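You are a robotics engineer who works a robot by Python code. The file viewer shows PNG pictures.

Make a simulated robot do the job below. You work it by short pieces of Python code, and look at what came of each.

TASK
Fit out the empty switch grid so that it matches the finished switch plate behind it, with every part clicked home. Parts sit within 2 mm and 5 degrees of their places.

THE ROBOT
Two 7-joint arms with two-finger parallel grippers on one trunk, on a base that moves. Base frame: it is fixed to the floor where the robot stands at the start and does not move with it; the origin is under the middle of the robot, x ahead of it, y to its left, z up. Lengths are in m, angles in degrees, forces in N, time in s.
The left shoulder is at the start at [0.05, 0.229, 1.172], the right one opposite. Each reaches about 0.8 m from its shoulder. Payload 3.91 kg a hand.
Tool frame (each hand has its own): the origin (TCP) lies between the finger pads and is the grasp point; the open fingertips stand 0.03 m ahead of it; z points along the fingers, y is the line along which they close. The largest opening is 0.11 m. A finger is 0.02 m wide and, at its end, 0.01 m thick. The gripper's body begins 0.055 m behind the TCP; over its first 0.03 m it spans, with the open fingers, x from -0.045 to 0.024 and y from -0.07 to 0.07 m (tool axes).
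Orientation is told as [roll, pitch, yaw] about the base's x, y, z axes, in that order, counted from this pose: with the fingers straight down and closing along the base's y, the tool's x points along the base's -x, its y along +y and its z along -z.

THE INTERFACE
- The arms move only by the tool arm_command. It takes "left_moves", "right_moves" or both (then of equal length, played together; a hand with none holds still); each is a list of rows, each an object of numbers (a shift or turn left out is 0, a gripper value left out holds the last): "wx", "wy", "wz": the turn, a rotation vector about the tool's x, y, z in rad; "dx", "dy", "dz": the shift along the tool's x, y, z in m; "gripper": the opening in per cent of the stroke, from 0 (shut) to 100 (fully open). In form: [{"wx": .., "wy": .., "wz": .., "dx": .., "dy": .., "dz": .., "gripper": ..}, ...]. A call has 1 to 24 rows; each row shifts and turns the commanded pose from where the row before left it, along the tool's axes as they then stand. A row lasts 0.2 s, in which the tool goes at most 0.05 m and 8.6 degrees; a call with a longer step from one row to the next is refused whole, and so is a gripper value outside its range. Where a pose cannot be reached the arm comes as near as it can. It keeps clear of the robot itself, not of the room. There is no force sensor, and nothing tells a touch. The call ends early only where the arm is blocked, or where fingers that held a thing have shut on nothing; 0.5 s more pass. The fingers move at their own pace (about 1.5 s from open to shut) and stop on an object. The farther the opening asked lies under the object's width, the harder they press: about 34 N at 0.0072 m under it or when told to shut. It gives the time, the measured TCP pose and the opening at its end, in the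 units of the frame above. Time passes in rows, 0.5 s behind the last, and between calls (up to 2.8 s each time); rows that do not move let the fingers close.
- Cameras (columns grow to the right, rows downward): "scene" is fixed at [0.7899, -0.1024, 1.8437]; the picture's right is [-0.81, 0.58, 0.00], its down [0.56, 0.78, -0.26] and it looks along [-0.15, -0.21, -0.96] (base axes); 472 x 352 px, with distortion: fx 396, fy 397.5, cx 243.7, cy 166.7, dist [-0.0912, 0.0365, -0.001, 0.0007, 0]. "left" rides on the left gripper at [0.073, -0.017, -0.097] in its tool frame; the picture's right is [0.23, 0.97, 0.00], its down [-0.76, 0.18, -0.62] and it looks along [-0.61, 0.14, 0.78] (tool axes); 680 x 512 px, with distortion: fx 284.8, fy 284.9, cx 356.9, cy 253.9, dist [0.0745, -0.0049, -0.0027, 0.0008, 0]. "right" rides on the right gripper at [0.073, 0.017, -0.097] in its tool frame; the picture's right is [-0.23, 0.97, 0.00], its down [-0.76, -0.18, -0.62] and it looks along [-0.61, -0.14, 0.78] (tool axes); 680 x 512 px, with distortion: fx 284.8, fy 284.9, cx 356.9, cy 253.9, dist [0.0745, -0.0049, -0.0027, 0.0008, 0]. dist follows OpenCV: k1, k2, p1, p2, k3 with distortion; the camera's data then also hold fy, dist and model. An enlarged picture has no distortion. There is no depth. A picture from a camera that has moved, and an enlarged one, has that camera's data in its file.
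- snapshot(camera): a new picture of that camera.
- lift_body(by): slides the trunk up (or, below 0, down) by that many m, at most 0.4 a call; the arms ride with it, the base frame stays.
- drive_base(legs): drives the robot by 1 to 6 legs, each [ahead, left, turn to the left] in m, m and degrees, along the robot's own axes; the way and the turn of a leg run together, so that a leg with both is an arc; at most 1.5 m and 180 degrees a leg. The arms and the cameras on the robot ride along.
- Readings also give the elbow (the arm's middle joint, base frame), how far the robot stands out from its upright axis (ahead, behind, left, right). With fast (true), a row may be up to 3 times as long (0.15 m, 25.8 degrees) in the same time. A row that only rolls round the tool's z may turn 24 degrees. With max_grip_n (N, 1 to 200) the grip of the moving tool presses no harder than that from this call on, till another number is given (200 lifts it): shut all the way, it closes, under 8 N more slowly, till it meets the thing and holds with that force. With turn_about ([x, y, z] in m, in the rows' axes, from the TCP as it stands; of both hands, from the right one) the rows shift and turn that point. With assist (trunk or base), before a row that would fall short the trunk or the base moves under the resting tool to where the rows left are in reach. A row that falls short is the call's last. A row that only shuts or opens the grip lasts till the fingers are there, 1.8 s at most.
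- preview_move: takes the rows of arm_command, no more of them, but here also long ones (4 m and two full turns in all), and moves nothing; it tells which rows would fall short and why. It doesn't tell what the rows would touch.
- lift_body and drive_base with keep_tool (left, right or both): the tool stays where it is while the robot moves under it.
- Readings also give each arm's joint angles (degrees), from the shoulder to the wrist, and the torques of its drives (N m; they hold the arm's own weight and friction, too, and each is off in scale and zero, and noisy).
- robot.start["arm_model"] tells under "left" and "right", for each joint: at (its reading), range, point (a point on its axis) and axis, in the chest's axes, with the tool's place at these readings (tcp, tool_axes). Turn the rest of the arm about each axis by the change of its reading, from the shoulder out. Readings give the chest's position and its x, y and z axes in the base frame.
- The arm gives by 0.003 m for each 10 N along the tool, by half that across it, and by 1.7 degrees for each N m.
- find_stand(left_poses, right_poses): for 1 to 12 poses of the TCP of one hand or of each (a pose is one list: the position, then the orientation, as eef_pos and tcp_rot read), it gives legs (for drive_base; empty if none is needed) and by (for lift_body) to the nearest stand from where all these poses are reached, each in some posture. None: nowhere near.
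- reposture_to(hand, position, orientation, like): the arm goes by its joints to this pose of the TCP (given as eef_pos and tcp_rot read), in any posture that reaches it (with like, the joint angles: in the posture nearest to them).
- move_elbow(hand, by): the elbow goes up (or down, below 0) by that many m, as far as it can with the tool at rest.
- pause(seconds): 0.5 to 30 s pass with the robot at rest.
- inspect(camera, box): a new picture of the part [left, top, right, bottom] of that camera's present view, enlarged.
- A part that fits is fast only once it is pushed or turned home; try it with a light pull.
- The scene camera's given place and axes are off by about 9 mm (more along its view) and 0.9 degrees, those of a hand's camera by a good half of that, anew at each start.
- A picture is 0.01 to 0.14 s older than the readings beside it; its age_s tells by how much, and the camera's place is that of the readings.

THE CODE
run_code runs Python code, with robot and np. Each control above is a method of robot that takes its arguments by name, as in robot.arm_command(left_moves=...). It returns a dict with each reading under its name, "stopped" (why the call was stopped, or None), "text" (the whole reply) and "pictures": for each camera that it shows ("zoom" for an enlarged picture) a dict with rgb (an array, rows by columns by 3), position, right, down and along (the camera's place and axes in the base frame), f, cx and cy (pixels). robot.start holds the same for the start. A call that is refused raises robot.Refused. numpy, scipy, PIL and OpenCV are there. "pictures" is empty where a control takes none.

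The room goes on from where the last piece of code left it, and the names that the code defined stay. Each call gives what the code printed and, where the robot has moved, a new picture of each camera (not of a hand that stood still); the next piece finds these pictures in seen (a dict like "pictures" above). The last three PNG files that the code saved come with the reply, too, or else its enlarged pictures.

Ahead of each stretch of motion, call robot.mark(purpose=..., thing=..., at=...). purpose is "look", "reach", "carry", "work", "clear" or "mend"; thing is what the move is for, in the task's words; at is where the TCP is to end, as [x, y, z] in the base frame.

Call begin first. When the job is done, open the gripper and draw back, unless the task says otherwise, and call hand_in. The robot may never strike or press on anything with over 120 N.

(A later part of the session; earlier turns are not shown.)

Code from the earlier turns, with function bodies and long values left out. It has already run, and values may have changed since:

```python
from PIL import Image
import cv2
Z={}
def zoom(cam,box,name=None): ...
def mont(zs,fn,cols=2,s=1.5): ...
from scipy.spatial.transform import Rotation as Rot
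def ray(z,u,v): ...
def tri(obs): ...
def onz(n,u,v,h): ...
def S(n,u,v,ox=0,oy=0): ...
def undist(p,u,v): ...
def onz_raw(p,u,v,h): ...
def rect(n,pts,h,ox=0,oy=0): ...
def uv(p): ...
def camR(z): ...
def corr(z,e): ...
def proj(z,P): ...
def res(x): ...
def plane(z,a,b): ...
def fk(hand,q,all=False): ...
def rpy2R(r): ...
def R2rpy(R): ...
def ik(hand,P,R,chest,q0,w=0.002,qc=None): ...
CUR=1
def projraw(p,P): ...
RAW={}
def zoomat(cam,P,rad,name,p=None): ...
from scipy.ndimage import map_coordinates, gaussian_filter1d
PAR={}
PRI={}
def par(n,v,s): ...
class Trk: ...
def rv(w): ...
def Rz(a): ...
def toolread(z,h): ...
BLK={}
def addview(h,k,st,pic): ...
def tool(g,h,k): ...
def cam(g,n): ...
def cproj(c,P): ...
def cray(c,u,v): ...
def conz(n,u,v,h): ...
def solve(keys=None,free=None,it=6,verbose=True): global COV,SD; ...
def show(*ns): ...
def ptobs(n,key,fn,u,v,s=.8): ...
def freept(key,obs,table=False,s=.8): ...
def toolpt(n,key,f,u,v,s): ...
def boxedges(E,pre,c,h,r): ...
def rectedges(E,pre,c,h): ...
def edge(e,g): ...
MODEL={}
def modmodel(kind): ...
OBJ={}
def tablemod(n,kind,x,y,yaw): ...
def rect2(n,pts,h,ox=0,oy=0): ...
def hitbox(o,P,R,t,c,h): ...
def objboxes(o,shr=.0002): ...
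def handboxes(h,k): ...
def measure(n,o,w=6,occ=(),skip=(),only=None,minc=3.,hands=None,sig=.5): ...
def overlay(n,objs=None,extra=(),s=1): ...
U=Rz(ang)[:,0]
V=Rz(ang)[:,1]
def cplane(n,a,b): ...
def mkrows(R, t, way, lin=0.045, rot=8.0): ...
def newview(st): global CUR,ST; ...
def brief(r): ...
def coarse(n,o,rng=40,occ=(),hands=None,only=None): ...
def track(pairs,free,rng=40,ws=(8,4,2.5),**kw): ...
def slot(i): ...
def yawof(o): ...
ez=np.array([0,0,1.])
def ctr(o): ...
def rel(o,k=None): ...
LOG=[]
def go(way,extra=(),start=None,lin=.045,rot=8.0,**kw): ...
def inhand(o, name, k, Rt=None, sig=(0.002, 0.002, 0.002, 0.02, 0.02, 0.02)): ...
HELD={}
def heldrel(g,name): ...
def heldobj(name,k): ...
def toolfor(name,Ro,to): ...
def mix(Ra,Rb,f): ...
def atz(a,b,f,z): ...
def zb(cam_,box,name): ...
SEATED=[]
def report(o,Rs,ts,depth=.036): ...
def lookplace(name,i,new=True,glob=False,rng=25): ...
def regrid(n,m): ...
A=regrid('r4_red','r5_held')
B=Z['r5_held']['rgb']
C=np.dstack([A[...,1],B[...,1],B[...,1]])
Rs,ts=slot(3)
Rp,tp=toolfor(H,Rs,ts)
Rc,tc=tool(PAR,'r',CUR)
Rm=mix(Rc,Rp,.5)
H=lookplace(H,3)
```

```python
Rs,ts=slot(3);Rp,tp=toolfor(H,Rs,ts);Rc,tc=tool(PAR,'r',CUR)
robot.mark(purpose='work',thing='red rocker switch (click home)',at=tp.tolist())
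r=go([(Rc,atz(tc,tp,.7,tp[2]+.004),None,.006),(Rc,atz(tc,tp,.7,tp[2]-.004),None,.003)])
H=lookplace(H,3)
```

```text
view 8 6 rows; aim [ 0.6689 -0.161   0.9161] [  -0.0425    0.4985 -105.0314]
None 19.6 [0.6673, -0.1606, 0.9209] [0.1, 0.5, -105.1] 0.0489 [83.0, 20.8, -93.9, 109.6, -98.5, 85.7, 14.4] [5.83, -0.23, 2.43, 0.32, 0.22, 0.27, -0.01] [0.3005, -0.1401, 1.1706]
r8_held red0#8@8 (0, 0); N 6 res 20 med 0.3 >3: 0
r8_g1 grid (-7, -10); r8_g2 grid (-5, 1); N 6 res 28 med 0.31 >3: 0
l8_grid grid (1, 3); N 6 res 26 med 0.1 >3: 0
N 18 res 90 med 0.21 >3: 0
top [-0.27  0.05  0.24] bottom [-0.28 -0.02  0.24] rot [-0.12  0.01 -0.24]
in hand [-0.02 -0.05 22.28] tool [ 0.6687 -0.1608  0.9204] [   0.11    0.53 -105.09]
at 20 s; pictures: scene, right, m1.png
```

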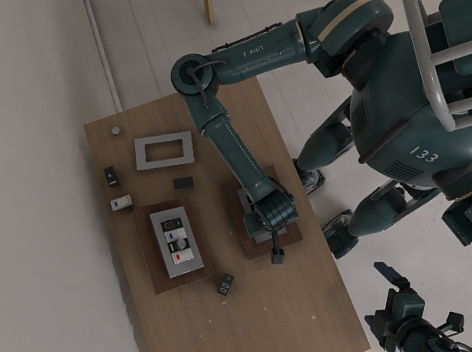

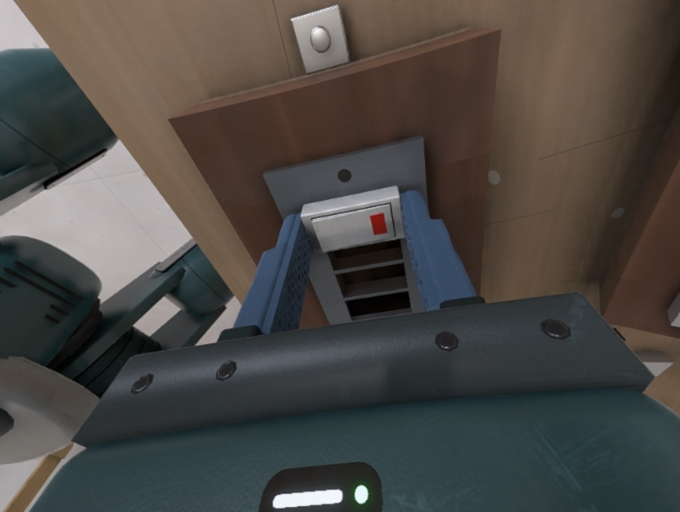

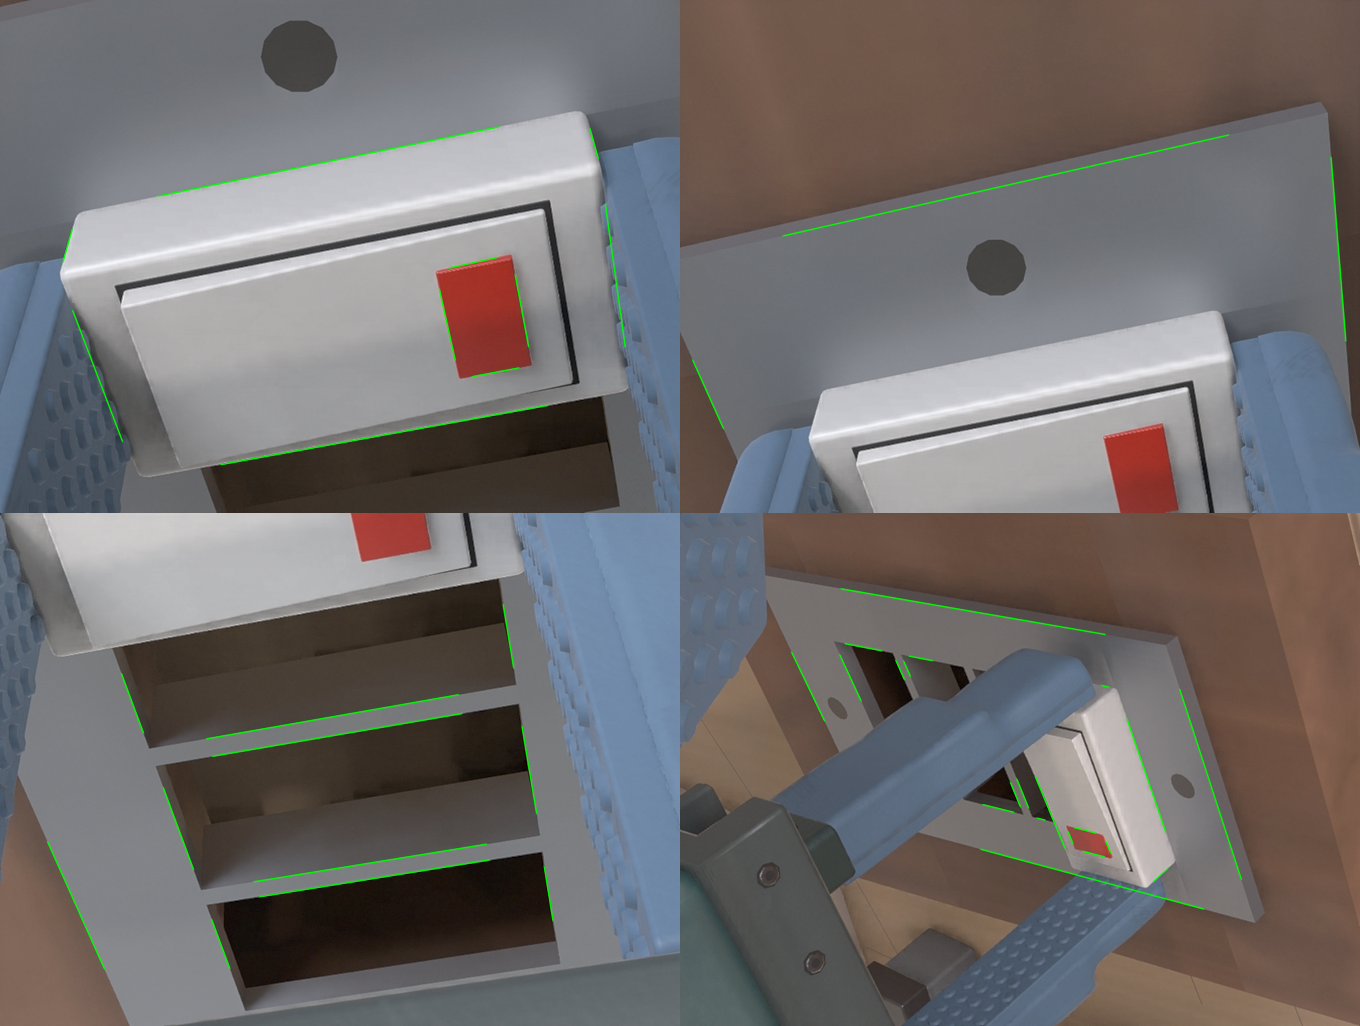

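```python
def dz(d,step=.003,**kw):
    Rc,tc=tool(PAR,'r',CUR);way=[];p=tc.copy()
    for x in np.atleast_1d(d): p=p+ez*x;way.append((Rc,p,None,step))
    return go(way,**kw)
r=dz(-.007)
H=lookplace(H,3)
```

```text
view 9 3 rows; aim [ 0.6687 -0.1608  0.9134] [   0.1067    0.5291 -105.0923]
None 20.5 [0.6673, -0.1605, 0.9208] [0.1, 0.4, -105.1] 0.0489 [82.9, 20.6, -93.9, 109.3, -98.5, 85.8, 14.2] [2.55, -0.39, -0.41, -0.42, -0.11, -0.42, -0.05] [0.3001, -0.1398, 1.1706]
r9_held red0#9@9 (0, 0); N 6 res 20 med 0.29 >3: 0
r9_g1 grid (-13, -10); r9_g2 grid (-12, 2); N 6 res 28 med 0.33 >3: 0
l9_grid grid (-1, -2); N 6 res 26 med 0.09 >3: 0
N 18 res 90 med 0.2 >3: 0
top [-0.24  0.11  0.17] bottom [-0.34 -0.03  0.17] rot [-0.21  0.15 -0.27]
in hand [-0.03 -0.05 22.28] tool [ 0.6688 -0.1607  0.9203] [   0.05    0.44 -105.09]
at 21 s; pictures: scene, m1.png
```

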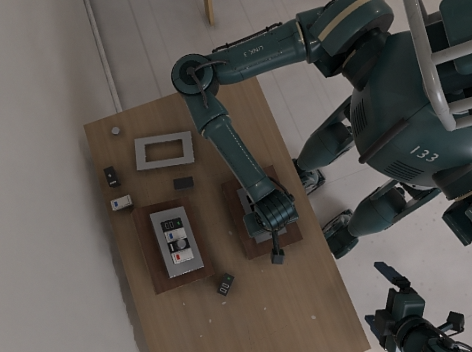

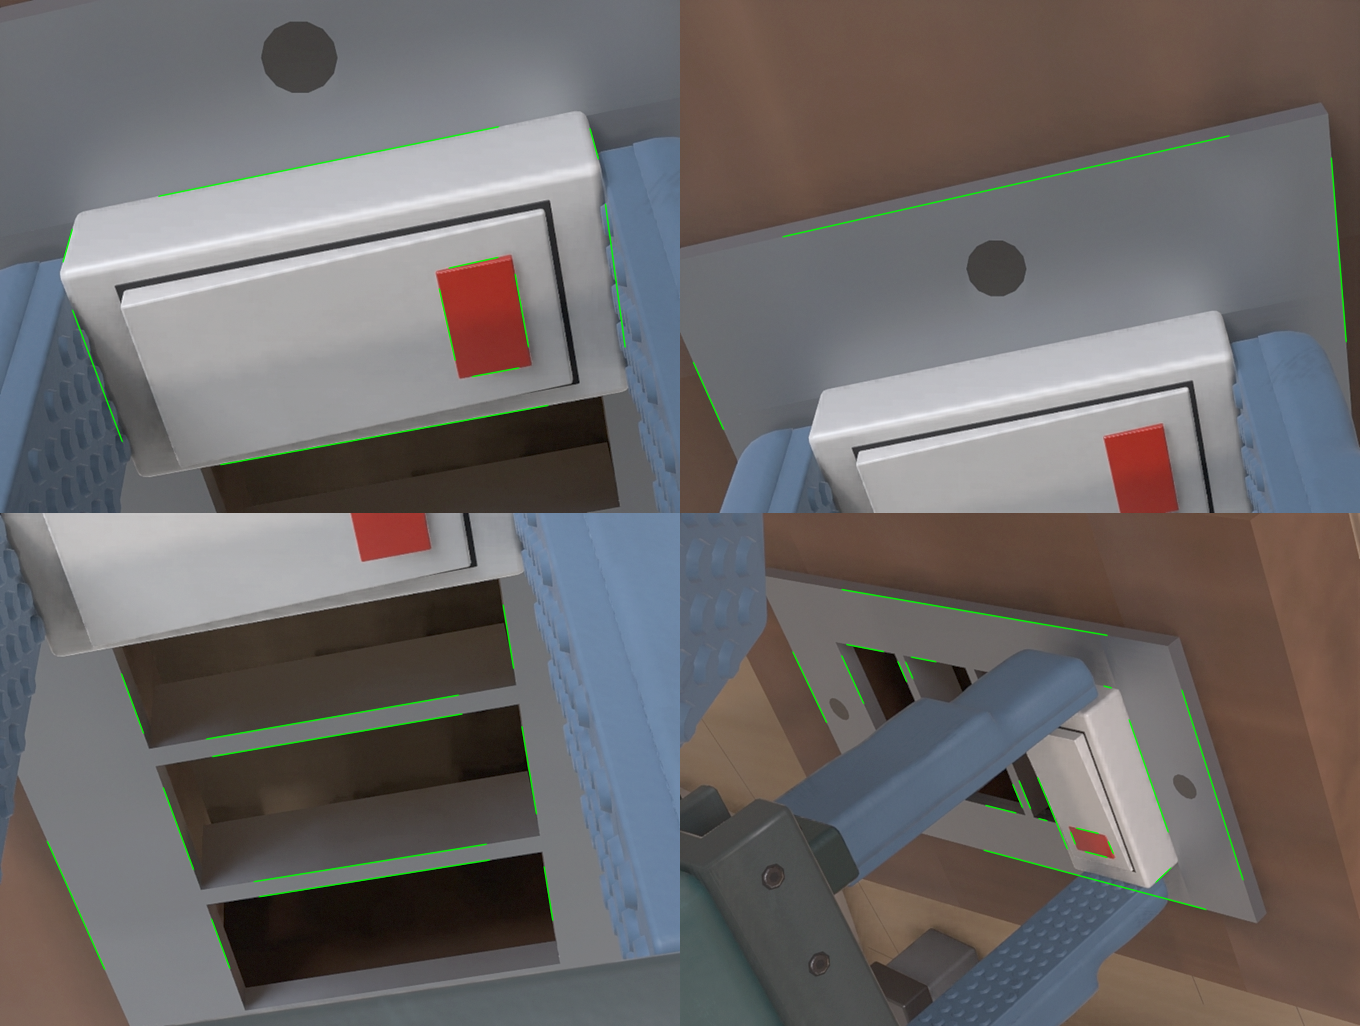

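```python
robot.mark(purpose='work',thing='red rocker switch (light pull)',at=tp.tolist())
r=dz(.0113+.0035,step=.005)
H=lookplace(H,3)
```

```text
view 10 3 rows; aim [ 0.6688 -0.1607  0.9351] [   0.0501    0.4399 -105.0923]
None 21.4 [0.6674, -0.1606, 0.921] [0.0, 0.5, -105.1] 0.0489 [83.1, 20.8, -93.8, 109.8, -98.4, 85.8, 14.5] [9.47, 0.81, 5.9, 1.64, 0.46, 0.79, -0.03] [0.3007, -0.1389, 1.1704]
r10_held red0#10@10 (0, 0); N 6 res 20 med 0.35 >3: 0
r10_g1 grid (-13, -10); r10_g2 grid (-12, 2); N 6 res 28 med 0.34 >3: 0
l10_grid grid (3, 0); N 6 res 26 med 0.12 >3: 0
N 18 res 90 med 0.23 >3: 0
top [-0.21  0.06  0.25] bottom [-0.37 -0.06  0.25] rot [-0.2   0.25 -0.3 ]
in hand [-0.03 -0.05 22.29] tool [ 0.6688 -0.1608  0.9204] [  -0.04    0.49 -105.1 ]
at 21 s; pictures: scene, m1.png
```

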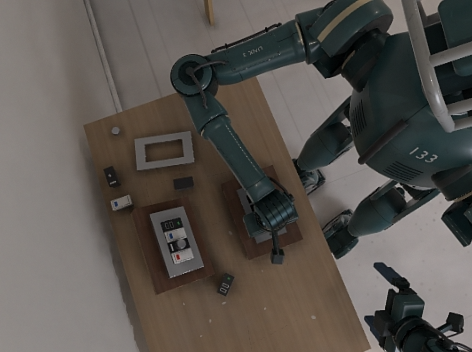

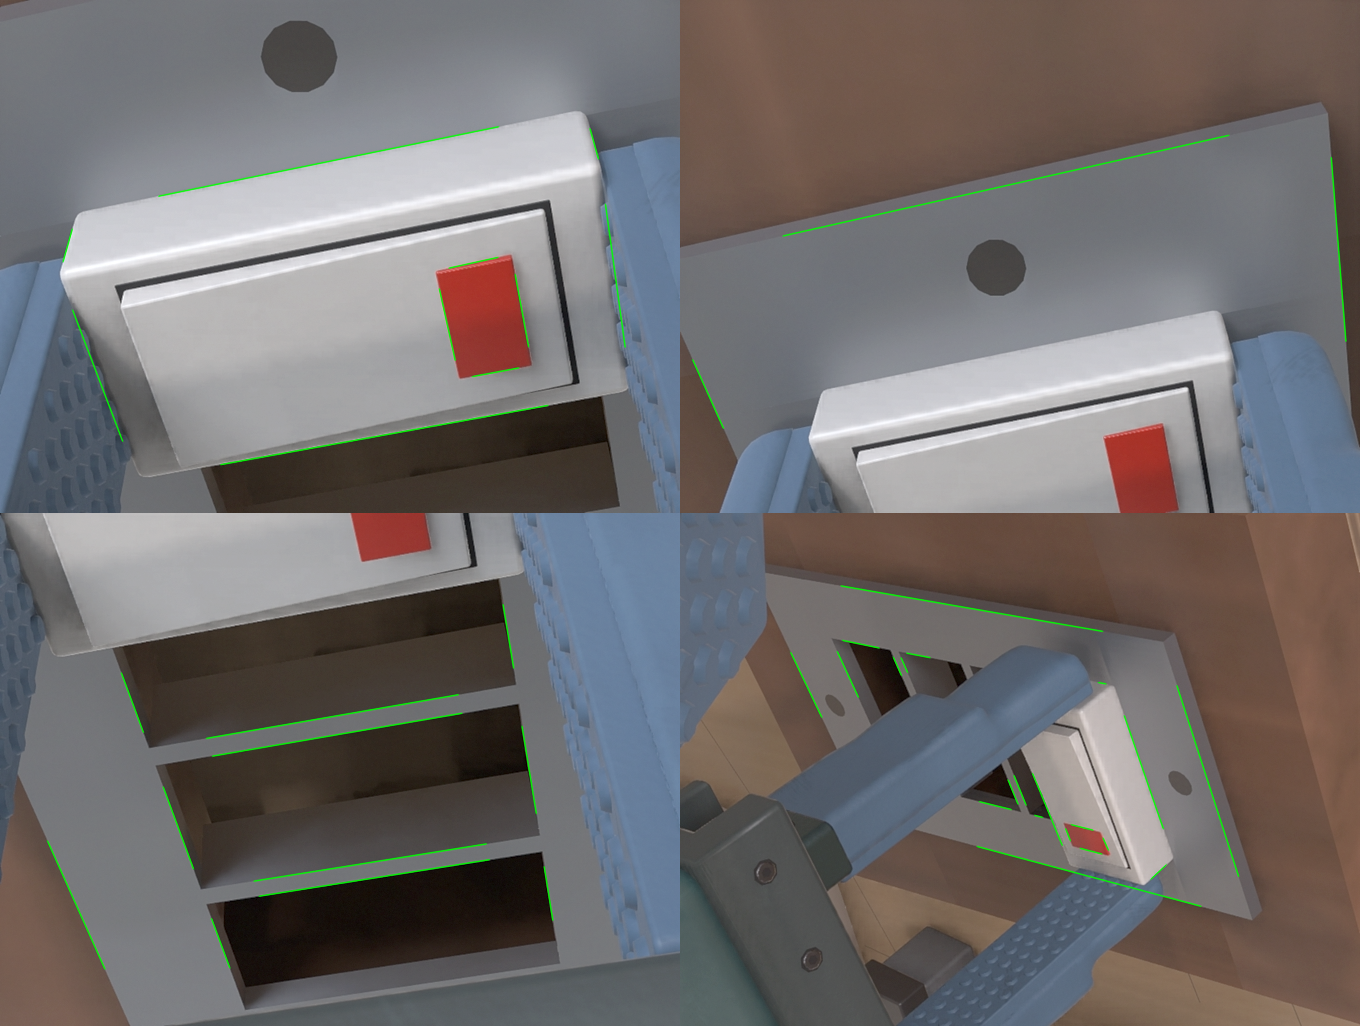

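```python
def seat(name,kind,i):
    par('q'+name,np.zeros(6),[.001,.001,.001,.01,.01,.01])
    def pf(g):
        R,t=OBJ['grid'][1](g);e=g['q'+name];return R@rv(e[3:]),t+R@(np.array([0,(i-1.5)*g['gd'][4],g['mod'][2]])+e[:3])
    OBJ['S'+name]=(kind,pf);SEATED.append('S'+name)
seat('red','rocker',3)
solve();show('cr','ogrid','mod','gd','tz')
n=zb('scene',[228,168,328,272],'wrist');c=cam(PAR,n);Rc,tc=tool(PAR,'r',CUR)
img=cv2.resize(Z[n]['rgb'],None,fx=2,fy=2,interpolation=cv2.INTER_CUBIC);img=(255*(img/255.)**.6).astype(np.uint8)
for h,rad,col in((.12,.05,(255,255,0)),(.19,.06,(255,0,0))):
    P=[tc+ez*h+rad*np.array([np.cos(a),np.sin(a),0]) for a in np.linspace(0,6.283,60)]
    cv2.polylines(img,[(cproj(c,P)*2).astype(np.int32)],True,col,1)
Image.fromarray(img).save('m1.png')
n1,k1=cplane('s_wall',S('',279,526,0,526)[1:],S('',401,918,0,526)[1:]);n2,k2=cplane('r_wall',(0,242),(408,254))
for vv in (-1.3,-.9,-.2): print(uv(np.linalg.solve(np.array([n1,n2,V]),[k1,k2,vv])))
print(uv(OBJ['blue'][1](PAR)[1]),uv(OBJ['dim'][1](PAR)[1]),uv(PAR['Pst1']),uv(conz('r1_dim',100,288,PAR['tz'][0])),uv(conz('r1_blue',450,311,PAR['tz'][0])))
```

```text
N 352 res 1706 med 0.2 >3: 3
cr [-1.03 -2.79 -6.04 -3.61 15.8  -6.73] +- [0.15 0.2  0.35 0.66 0.77 0.61]
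ogrid [ 659.   -197.26  886.06 -257.97] +- [0.22 0.23 0.34 0.81]
mod [49.97 25.   12.07 43.77 21.81 23.87] +- [0.05 0.05 0.07 0.08 0.1  0.07]
gd [ 78.04 140.1   44.4   22.43  25.4    3.  ] +- [0.07 0.12 0.04 0.03 0.02 2.  ]
tz [840.08] +- [0.36]
[ 1.0831 -1.3     0.1049]
[ 1.0855 -0.9     0.1004]
[ 1.0898 -0.2     0.0925]
[ 1.0093 -0.1672  0.876 ] [ 1.0154 -0.2425  0.876 ] [ 0.9668 -0.1222  0.9476] [ 1.0573 -0.3209  0.8401] [ 1.0575 -0.1106  0.8401]
at 21 s; pictures: m1.png
```

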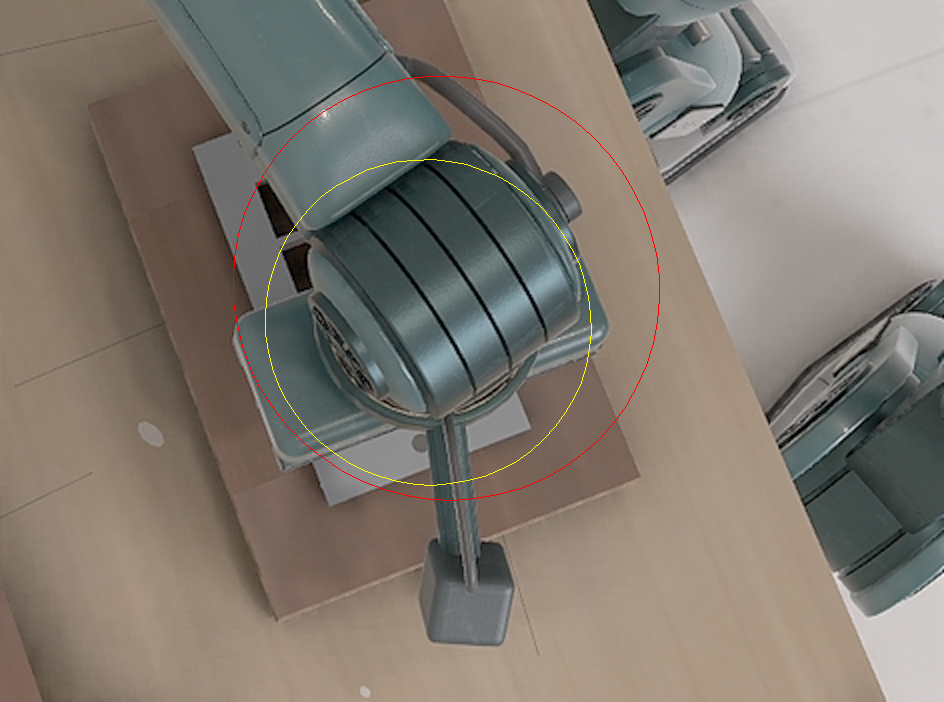

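```python
Rc,tc=tool(PAR,'r',CUR);tc=tc+ez*.0035
pr=OBJ['dim'][1](PAR)[1];Rg=rpy2R([0,0,yawof('dim')-90])
rows1=[{'gripper':58}]+mkrows(Rc,tc,[(Rc,tc+ez*.025,None)]);t1=tc+ez*.025
way=[(mix(Rc,Rg,.17),atz(t1,pr,.15,.975),None),(mix(Rc,Rg,.92),atz(t1,pr,.94,.975),None),(Rg,pr+ez*.065,None,.025)]
pv=robot.preview_move(right_moves=rows1+mkrows(Rc,t1,way+[(Rg,pr+ez*.02,None)]))['text'];print(pv)
if pv.startswith('every'):
    robot.mark(purpose='clear',thing='red rocker switch',at=t1.tolist())
    brief(robot.arm_command(right_moves=rows1))
    robot.mark(purpose='reach',thing='dimmer',at=(pr+ez*.02).tolist())
    r=go(way,start=(Rc,t1))
    def lookpick(objs,glob=False):
        ns=[]
        for o in objs: zoomat('right',ctr(o),[.09,.09,.01] if o=='frame' else .036,o);ns.append(f'r{CUR}_{o}')
        track(list(zip(ns,objs)),[f'vr{CUR}'])
        if glob: solve()
        R,t=rel(objs[0]);print('rel',(t*1000).round(2),'tool',tool(PAR,'r',CUR)[1],R2rpy(tool(PAR,'r',CUR)[0]).round(2))
        mont([overlay(n) for n in ns],'m1.png',s=1)
    lookpick(['dim','blue'],True)
```

```text
every row is in reach
None 23.2 [0.6689, -0.1595, 0.9498] [-0.1, 0.5, -105.2] 0.064 [85.6, 20.9, -91.2, 110.3, -94.9, 88.3, 14.6] [8.38, -0.39, 4.63, 0.15, -0.09, -0.07, 0.01] [0.3011, -0.1397, 1.1711]
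view 11 13 rows; aim [ 0.9197 -0.4939  0.941 ] [  0.       0.     -11.5721]
None 26.5 [0.9198, -0.4928, 0.9424] [-0.4, -0.2, -11.4] 0.064 [85.8, 32.6, -89.5, 41.8, -91.5, 86.1, -159.4] [10.81, 0.19, 3.3, -0.1, 0.03, 0.09, -0.02] [0.3, -0.1403, 1.1716]
r11_dim dim (4, -5); r11_blue blue (5, -6); N 6 res 54 med 0.6 >3: 0
N 358 res 1760 med 0.21 >3: 3
rel [ 0.22  0.09 66.37] tool [ 0.9198 -0.4934  0.9424] [ -0.48  -0.18 -11.44]
at 26 s; pictures: scene, right, m1.png
```

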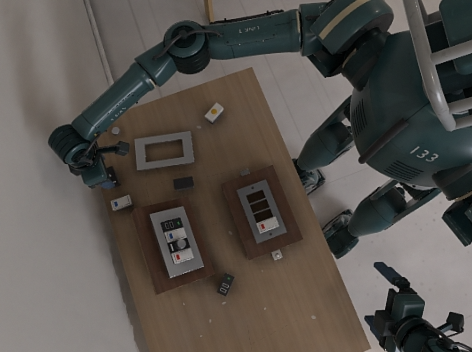

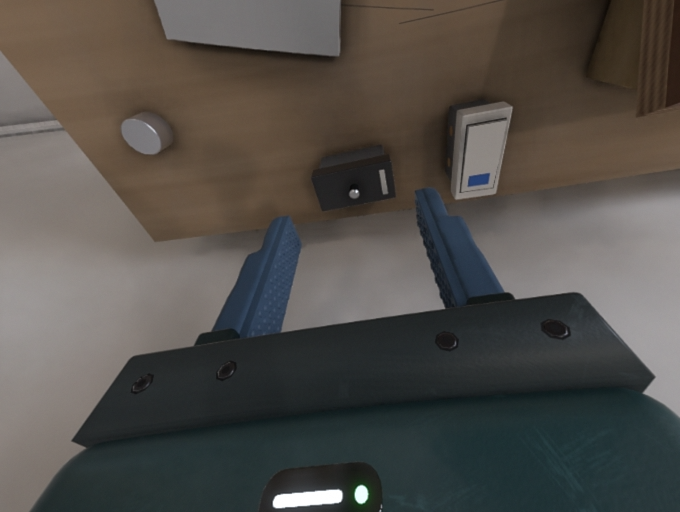

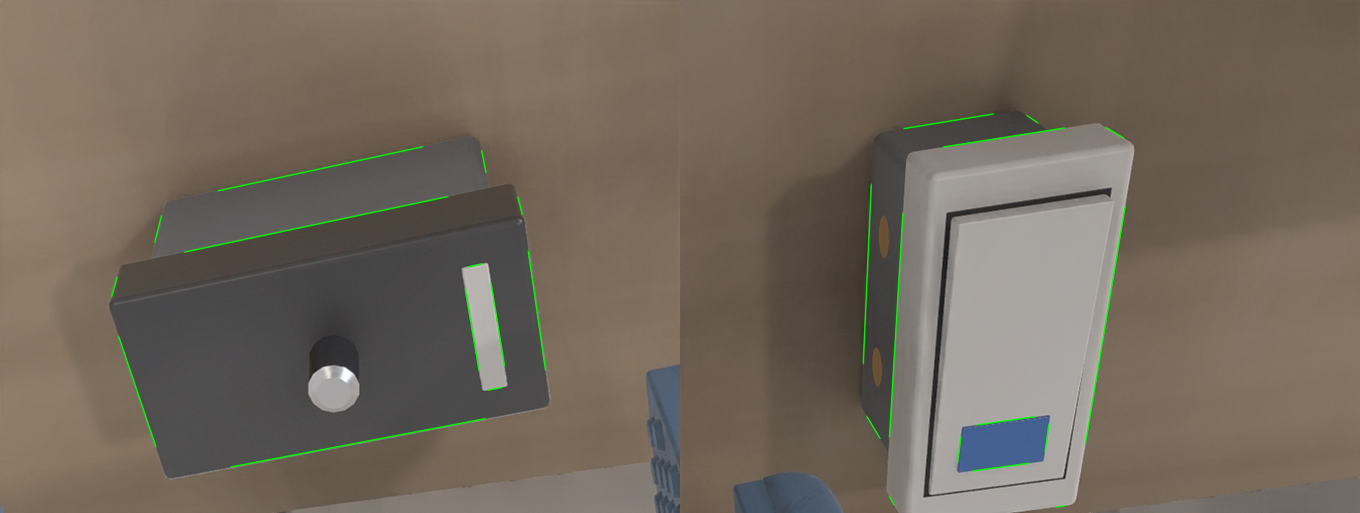

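```python
zoomat('right',PAR['Pknob']-ez*.007,.02,'knob')
def grip(o,zt=.0205,Rg=None):
    pr=OBJ[o][1](PAR)[1];Rg=rpy2R([0,0,yawof(o)-90]) if Rg is None else Rg
    Rc,tc=tool(PAR,'r',CUR);aim=LOG[-1][1]
    start=(mix(Rc,aim[0],.5),(tc+aim[1])/2)
    return go([(Rg,pr+ez*(zt+.012),None,.02),(Rg,pr+ez*zt,None,.008)],extra=[{'gripper':0}],start=start)
r=grip('dim')
def lookheld(o,ref):
    k=CUR;inhand(o,o+'0',k);ho=heldobj(o+'0',k);a=zb('right',[292,165,412,260],'held');ns=[a]
    for x in ref:
        zoomat('right',ctr(x),.036,x);ns.append(f'r{k}_{x}');track([(ns[-1],x)],[f'vr{k}'])
    inhand(o,o+'0',k);track([(a,ho)],['h'+o+'0'],hands=[],rng=25)
    R,t=heldrel(PAR,o+'0');print('in hand',(t*1000).round(2),np.degrees(Rot.from_matrix(R@np.array([[0,1,0],[1,0,0],[0,0,-1.]])).as_rotvec()),'tool',tool(PAR,'r',k)[1],R2rpy(tool(PAR,'r',k)[0]).round(2))
    mont([overlay(n) for n in ns],'m1.png',s=1);return o+'0'
H=lookheld('dim',['blue'])
```

```text
view 12 5 rows; aim [ 0.9197 -0.4938  0.8965] [  0.       0.     -11.5496]
None 28.7 [0.9213, -0.4919, 0.897] [-0.1, -0.1, -11.5] 0.0488 [81.4, 30.4, -89.6, 37.5, -91.5, 81.7, -161.4] [11.68, 0.63, 2.96, -0.04, -0.03, -0.01, 0.03] [0.3001, -0.1403, 1.1716]
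r12_blue blue (1, -2); N 6 res 24 med 0.47 >3: 0
r12_held dim0@12 (12, 2); N 6 res 26 med 0.57 >3: 0
in hand [ 0.71 -0.1  21.28] [ 0.0214 -0.3684  0.0701] tool [ 0.9213 -0.493   0.897 ] [ -0.09  -0.03 -11.5 ]
at 29 s; pictures: scene, right, m1.png
```

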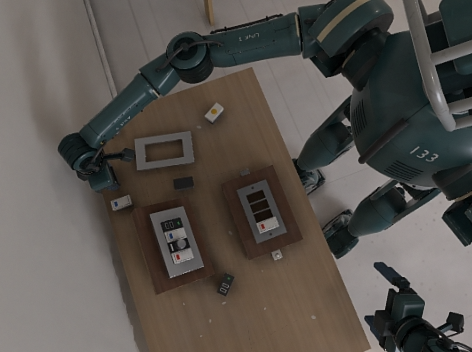

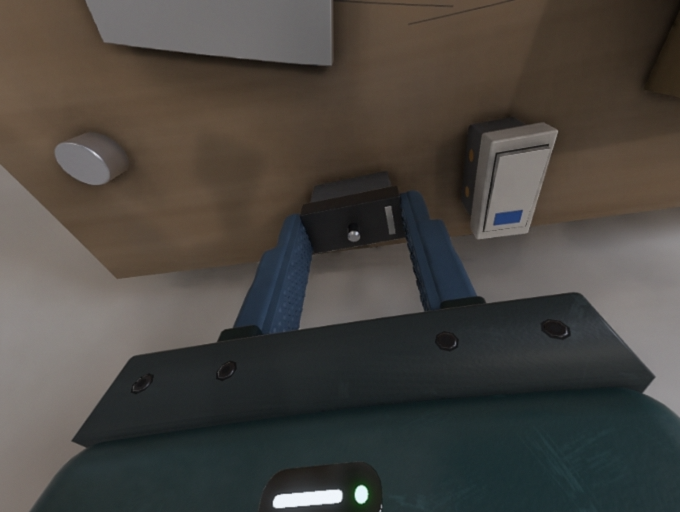

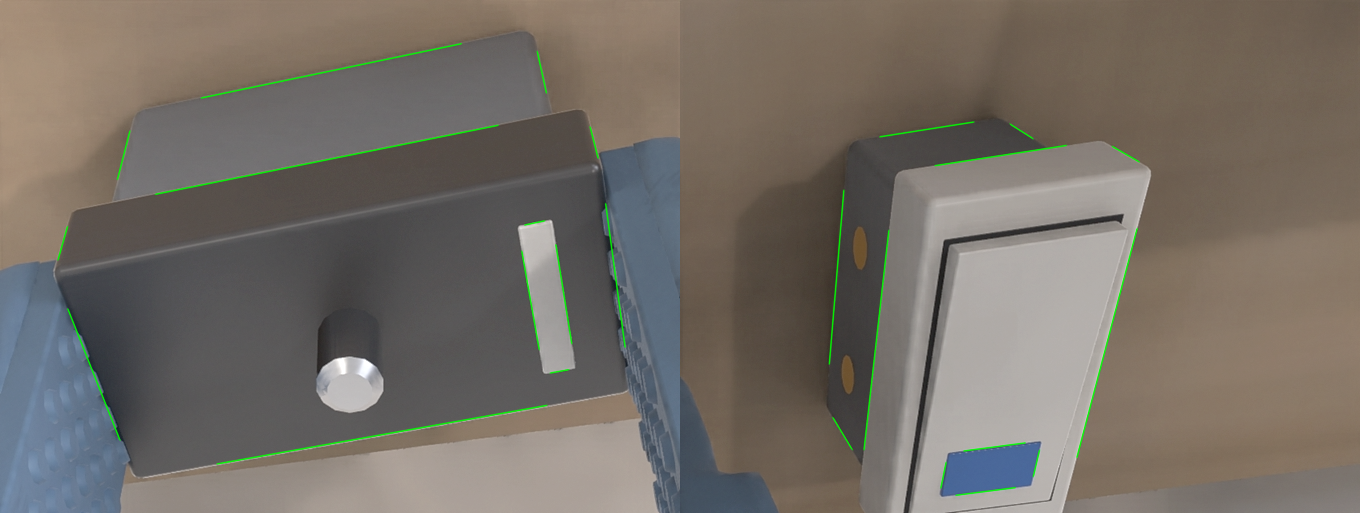

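```python
zoomat('right',PAR['Pknob']-ez*.007,.02,'knob')
Rs,ts=slot(2);Rp,tp=toolfor(H,Rs,ts);Rc,tc=tool(PAR,'r',CUR);aim=LOG[-1][1];Rc,tc=mix(Rc,aim[0],.5),(tc+aim[1])/2
robot.mark(purpose='carry',thing='dimmer',at=tp.tolist())
r=go([(Rc,atz(tc,tp,.02,tc[2]+.025),None),(mix(Rc,Rp,.22),atz(tc,tp,.22,.98),None),(mix(Rc,Rp,.97),atz(tc,tp,.97,.98),None),(Rp,tp+ez*.040,None,.013)],start=(Rc,tc),rot=8.4)
H=lookplace(H,2,glob=True)
```

```text
view 13 15 rows; aim [ 0.6621 -0.1858  0.9594] [   0.0216    0.3684 -104.7105]
None 32.2 [0.6611, -0.1873, 0.9594] [0.0, 0.4, -104.6] 0.0488 [87.3, 26.1, -91.3, 115.3, -93.5, 88.3, 13.8] [8.01, 0.1, 4.67, 0.39, -0.11, -0.15, -0.03] [0.3008, -0.1393, 1.1702]
r13_held dim0#13@13 (0, 0); N 6 res 26 med 0.64 >3: 1
r13_g1 grid (-3, -4); r13_g2 grid (-1, 3); N 6 res 18 med 0.08 >3: 0
l13_grid grid (-3, 0); N 6 res 26 med 0.14 >3: 0
N 388 res 1900 med 0.22 >3: 5
top [-0.36 -0.95 40.74] bottom [-0.38 -0.66 40.74] rot [0.46 0.04 0.14]
in hand [ 0.73 -0.09 21.28] tool [ 0.6614 -0.1867  0.9601] [   0.04    0.53 -104.59]
at 32 s; pictures: scene, right, m1.png
```

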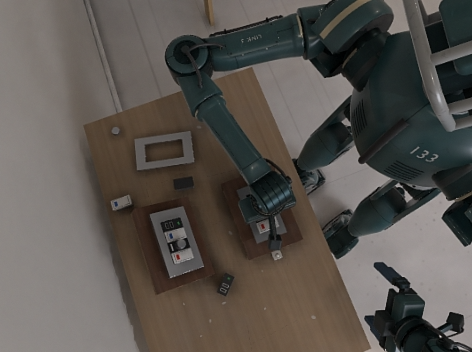

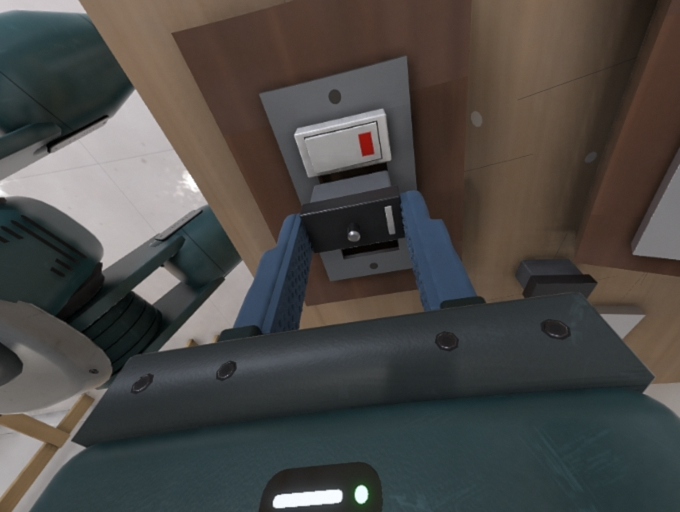

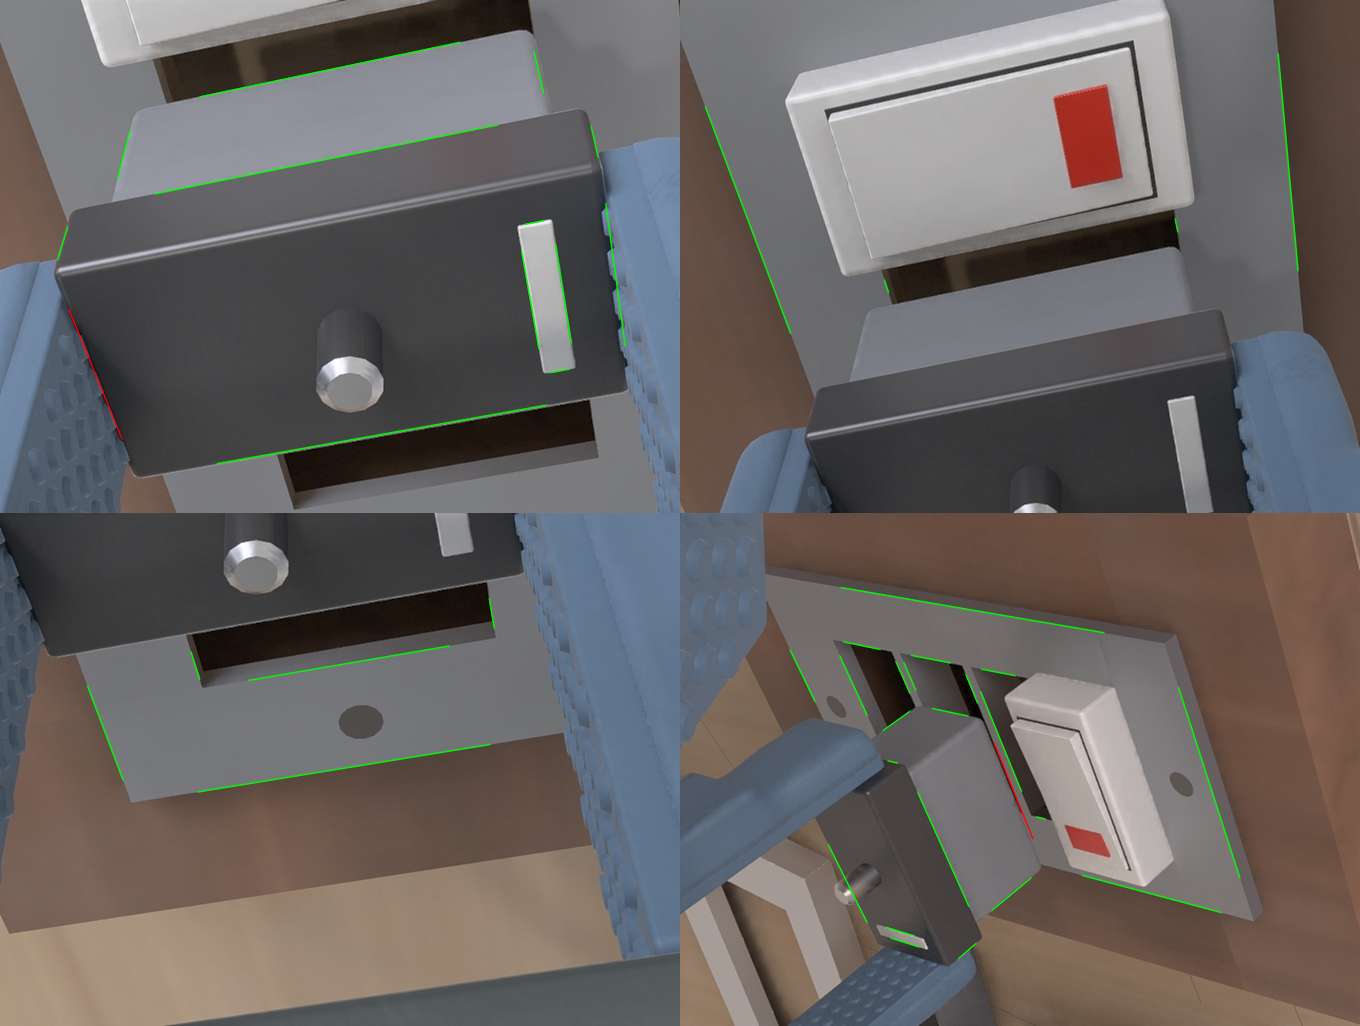

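```python
def lookplace(name,i,new=True,glob=False,rng=25):
    k=CUR
    if new:
        nn=f'{name.split("#")[0]}#{k}';R,t=heldrel(PAR,name);par('h'+nn,np.zeros(6),[.001,.0003,.001,.005,.02,.005]);HELD[nn]=(HELD[name][0],R,t);name=nn
    o=heldobj(name,k);G=PAR['ogrid'][:3]
    a=zb('right',[292,165,412,260],'held');c=zb('right',[305,228,435,322],'g2');d=zb('left',[212,190,328,277],'grid')
    q=projraw(RAW['right'],[G+V*.07+U*.039,G+V*.07-U*.039]);b=zb('right',[q[:,0].min()-8,max(0,q[:,1].min()-8),q[:,0].max()+8,205],'g1')
    track([(a,o)],['h'+name],hands=[],rng=15)
    track([(b,'grid'),(c,'grid')] if i else [(b,'grid')],[f'vr{k}'],occ=[o]+SEATED,rng=rng)
    if not i: measure(c,'grid',4,occ=[o]+SEATED)
    track([(d,'grid')],[f'vl{k}'],occ=[o]+SEATED,hands=[('r',k),('l',k)],rng=rng)
    measure(d,o,3,hands=[('r',k),('l',k)],occ=SEATED+['gridbox'])
    measure(a,o,2.5,hands=[],occ=SEATED+['gridbox'],skip=('h1',))
    for s in SEATED:
        measure(b,s,3,occ=[o]+SEATED,skip=('b',));measure(d,s,3,occ=[o]+SEATED,skip=('b',),hands=[('r',k),('l',k)])
    if glob: solve()
    else: solve([q for q in BLK if q[1] in(a,b,c,d) or q[2] in SEATED],['h'+name,f'vr{k}',f'vl{k}']+['q'+s[1:] for s in SEATED])
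    report(o,*slot(i));R,t=heldrel(PAR,name);print('in hand',(t*1000).round(2),'tool',tool(PAR,'r',k)[1],R2rpy(tool(PAR,'r',k)[0]).round(2));show(*['q'+s[1:] for s in SEATED])
    mont([overlay(n) for n in(a,b,c,d)],'m1.png',s=1);return name
def toward(i,h,gain=1.,rgain=.6,bias=(0,0)):
    # tool pose that moves the module's bottom toward the slot's axis, at height h over the seat
    Rs,ts=slot(i);Ro,to=OBJ[f'{H}@{CUR}'][1](PAR);bot=to-.036*Ro[:,2];Rn=mix(Ro,Rs,rgain)
    bn=atz(bot,ts+U*bias[0]+V*bias[1],gain,ts[2]+h-.036);return toolfor(H,Rn,bn+.036*Rn[:,2])
Rn,tn=toward(2,.0257)
r=go([(Rn,tn+ez*.006,None),(Rn,tn,None,.0031)])
H=lookplace(H,2)
```

```text
view 14 3 rows; aim [ 0.662  -0.1859  0.9451] [   0.0576    0.2566 -104.67  ]
None 33.2 [0.6614, -0.1852, 0.9451] [-0.1, 0.1, -104.6] 0.0488 [85.9, 25.5, -92.6, 114.4, -95.0, 87.5, 13.5] [7.95, -0.17, 4.61, 0.37, -0.09, -0.1, 0.01] [0.3008, -0.1394, 1.1702]
r14_held dim0#14@14 (0, 1); N 6 res 26 med 0.79 >3: 0
r14_g1 grid (-5, -4); r14_g2 grid (-6, -2); N 6 res 16 med 0.68 >3: 0
l14_grid grid (-2, -1); N 6 res 20 med 0.12 >3: 0
N 24 res 110 med 0.31 >3: 0
top [ 0.17 -0.11 26.66] bottom [ 0.22  0.22 26.66] rot [ 0.52 -0.08  0.34]
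in hand [ 0.94 -0.07 20.91] tool [ 0.6621 -0.1862  0.9457] [  -0.17    0.27 -104.58]
qred [-0.2  -0.33  0.17  2.24  1.57  1.5 ] +- [0.05 0.1  0.1  6.11 3.68 3.02]
at 33 s; pictures: scene, right, m1.png
```

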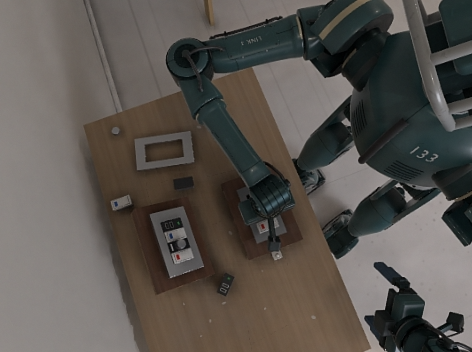

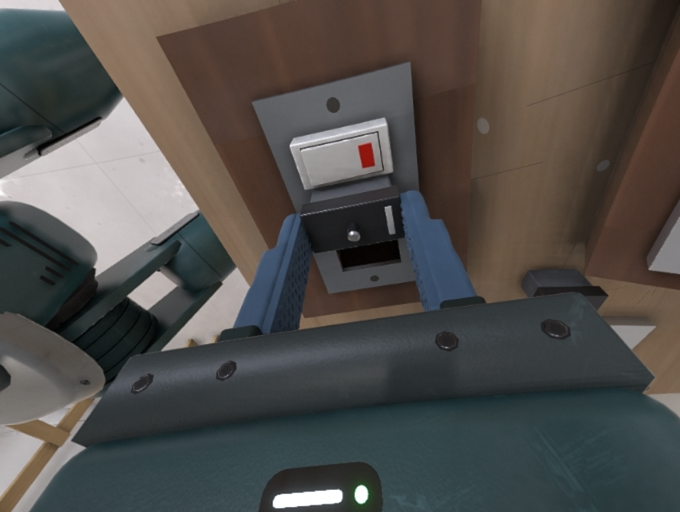

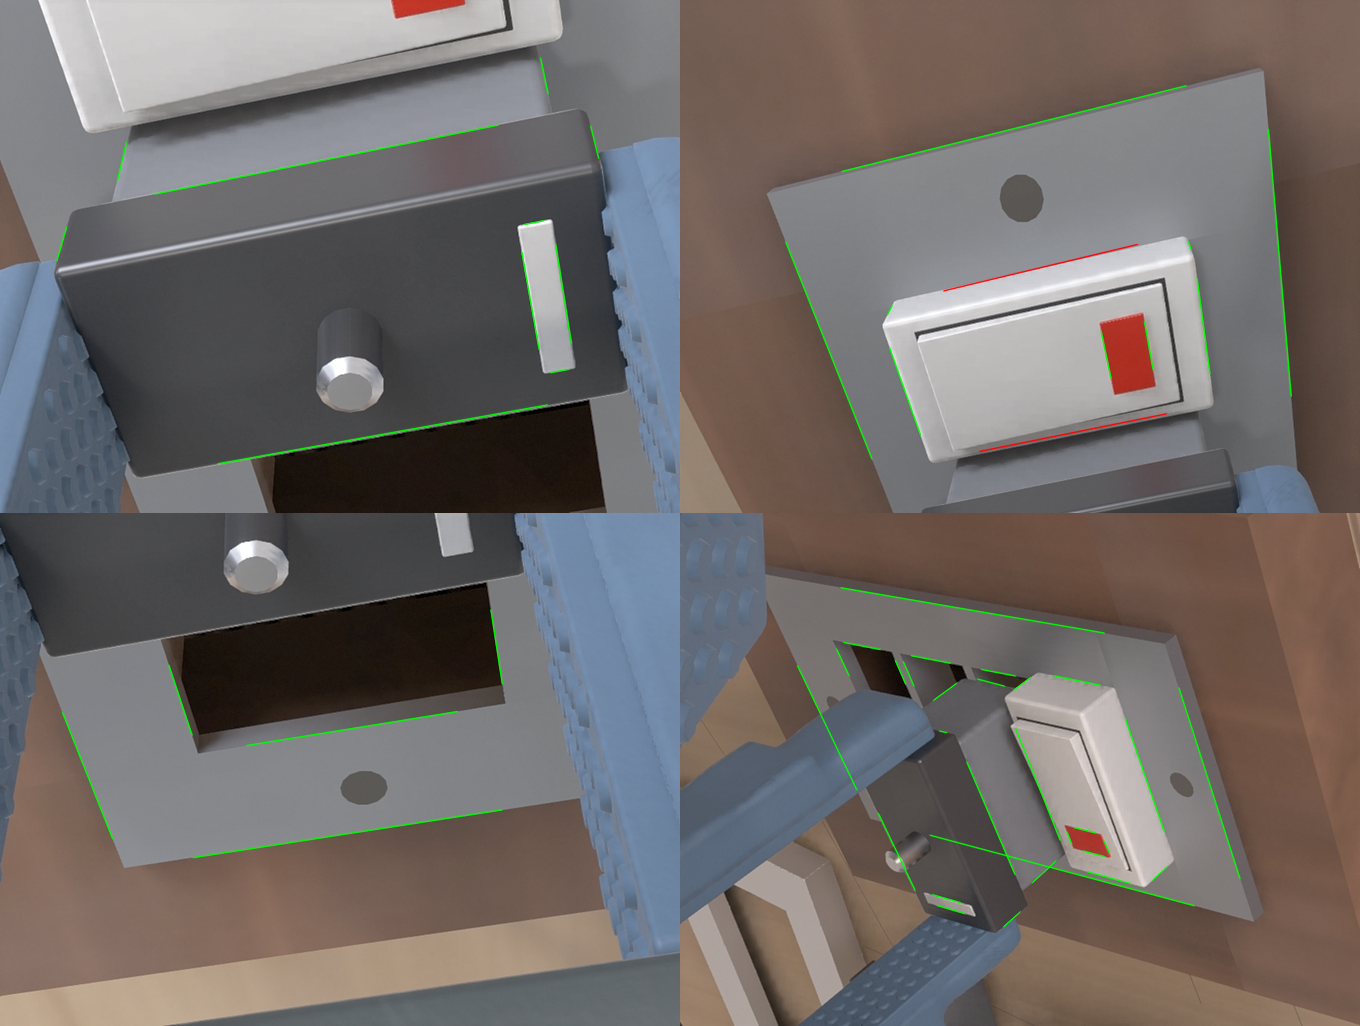

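```python
par('gdot',[.0606,.0001],[.001,.0003]);PAR['gd'][5]=.004;PRI['gd'][0][5]=.004
MODEL['grid'][0]['u0+1']=('seg',lambda g:([-g['gd'][0]/2,g['gd'][1]/2,-g['gd'][5]],[g['gd'][0]/2,g['gd'][1]/2,-g['gd'][5]]))
def dots(n,occ=(),hands=None):
    c=cam(PAR,n);img=Z[n]['rgb'].astype(np.float32).mean(2);Hh,W=img.shape;R,t=OBJ['grid'][1](PAR)
    boxes=sum([objboxes(x,-.0006) for x in occ],[])
    for hk in (hands if hands is not None else ([(n[0],Z[n]['view'])] if n[0]!='s' else [])): boxes+=handboxes(*hk)
    for s in(-1,1):
        fn=lambda g,s=s:g['ogrid'][:3]+Rz(g['ogrid'][3])@np.array([0,s*g['gdot'][0],g['gdot'][1]])
        P=fn(PAR);ring=np.array([P+.005*np.array([np.cos(a),np.sin(a),0]) for a in np.linspace(0,6.283,24)]);q=cproj(c,ring)
        if q.min()<1 or q[:,0].max()>W-2 or q[:,1].max()>Hh-2 or any(hitbox(c[1],ring,*B).any() for B in boxes): continue
        m=np.zeros((Hh,W),np.uint8);cv2.fillPoly(m,[q.round().astype(np.int32)],1);p=cproj(c,P)[0]
        bg=np.median(map_coordinates(img,q.T[::-1],order=1));fg=np.median(map_coordinates(img,((q-p)*.3+p).T[::-1],order=1))
        if abs(bg-fg)<8: continue
        wgt=np.clip(((img-bg)/(fg-bg)-.3)/.4,0,1)*m;yy,xx=np.mgrid[:Hh,:W];u,v=(wgt*xx).sum()/wgt.sum(),(wgt*yy).sum()/wgt.sum()
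        ptobs(n,f'dot{s}',fn,u,v,.4);print(n,s,(np.array([u,v])-p).round(1),end='; ')
def gridmeas(n,occ,hands=None,w=3):
    measure(n,'grid',w,occ=occ,hands=hands,skip=() if cam(PAR,n)[1]@V>PAR['ogrid'][:3]@V+.075 else ('u',))
for k in range(5,15):
    if f'r{k}_g1' not in Z: continue
    occ=[o for o in OBJ if o.endswith(f'@{k}')]+(SEATED if k>10 else [])
    for n in(f'r{k}_g1',f'r{k}_g2'): dots(n,occ)
    dots(f'l{k}_grid',occ,[('r',k),('l',k)])
for n in('r1_grid','l2_grid','s_grid'): dots(n)
solve()
for k in range(5,15):
    if f'r{k}_g1' not in Z: continue
    occ=[o for o in OBJ if o.endswith(f'@{k}')]+(SEATED if k>10 else [])
    for n in(f'r{k}_g1',f'r{k}_g2'): gridmeas(n,occ)
    gridmeas(f'l{k}_grid',occ,[('r',k),('l',k)])
    if k>10:
        measure(f'r{k}_g1','grid',3,occ=occ,skip=('u','o0+1'));measure(f'r{k}_g1','Sred',5,occ=occ,skip=('b',));measure(f'l{k}_grid','Sred',3,occ=occ,skip=('b',),hands=[('r',k),('l',k)])
solve();show('gd','gdot','qred','mod','bev','cr','dmark');
for o,i in(('red0#10@10',3),('dim0#13@13',2),('dim0#14@14',2)): report(o,*slot(i));print(heldrel(PAR,o.split('@')[0])[1]*1000)
mont([overlay('r14_g1',s=2)],'m1.png',s=1,cols=1)
```

```text
r5_g1 1 [-0.9 -2.9]; r5_g2 -1 [0.7 1.9]; l5_grid -1 [-1.1 -0.2]; l5_grid 1 [1.  0.7]; r6_g1 1 [-0.9 -2.8]; r6_g2 -1 [0.7 1.8]; l6_grid -1 [-1.1 -0.2]; l6_grid 1 [1.  0.7]; r7_g1 1 [-0.8 -2.7]; r7_g2 -1 [0.7 1.7]; l7_grid 1 [0.9 0.8]; r8_g1 1 [-1.  -3.4]; l8_grid 1 [1.3 0.7]; r9_g1 1 [-0.8 -3.3]; l9_grid 1 [1.1 0.7]; r10_g1 1 [-0.8 -3.2]; l10_grid 1 [1.3 0.9]; r13_g2 -1 [0.7 2. ]; l13_grid 1 [0.7 0.2]; r14_g1 1 [ 0.2 -0.1]; r14_g2 -1 [0.6 2.5]; l14_grid 1 [0.7 0.2]; r1_grid -1 [-0.8 -0.2]; r1_grid 1 [1.1 0.1]; l2_grid -1 [-1.3 -0.3]; l2_grid 1 [1.2 0.8]; s_grid -1 [ 0.  -0.5]; s_grid 1 [0.3 0.7]; N 414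 res 2066 med 0.22 >3: 9
N 414 res 2134 med 0.22 >3: 6
gd [ 78.01 140.    44.38  22.42  25.39   4.  ] +- [0.06 0.11 0.04 0.03 0.02 0.05]
gdot [60.99  0.16] +- [0.05 0.03]
qred [-0.22 -0.14  0.28  3.29  4.19 -4.85] +- [0.04 0.07 0.07 3.81 2.67 1.7 ]
mod [49.95 25.01 12.01 43.8  21.81 23.88] +- [0.04 0.04 0.06 0.07 0.08 0.06]
bev [1.05 1.23 0.1 ] +- [0.07 0.13 0.23]
cr [-0.96 -2.74 -6.   -3.37 15.32 -6.57] +- [0.13 0.19 0.3  0.58 0.66 0.55]
dmark [18.5   1.54  8.14  0.14] +- [0.03 0.01 0.03 0.05]
top [-0.23 -0.    0.19] bottom [-0.4  -0.16  0.19] rot [-0.24  0.26 -0.3 ]
[ 0.0094 -0.0244 22.23  ]
top [-0.38 -0.97 40.74] bottom [-0.35 -0.68 40.75] rot [ 0.46 -0.05  0.18]
[ 0.7871 -0.0765 21.162 ]
top [ 0.14  0.31 26.81] bottom [ 0.15  0.53 26.81] rot [ 0.35 -0.02  0.29]
[ 0.878  -0.0701 20.9798]
at 33 s; pictures: m1.png
```

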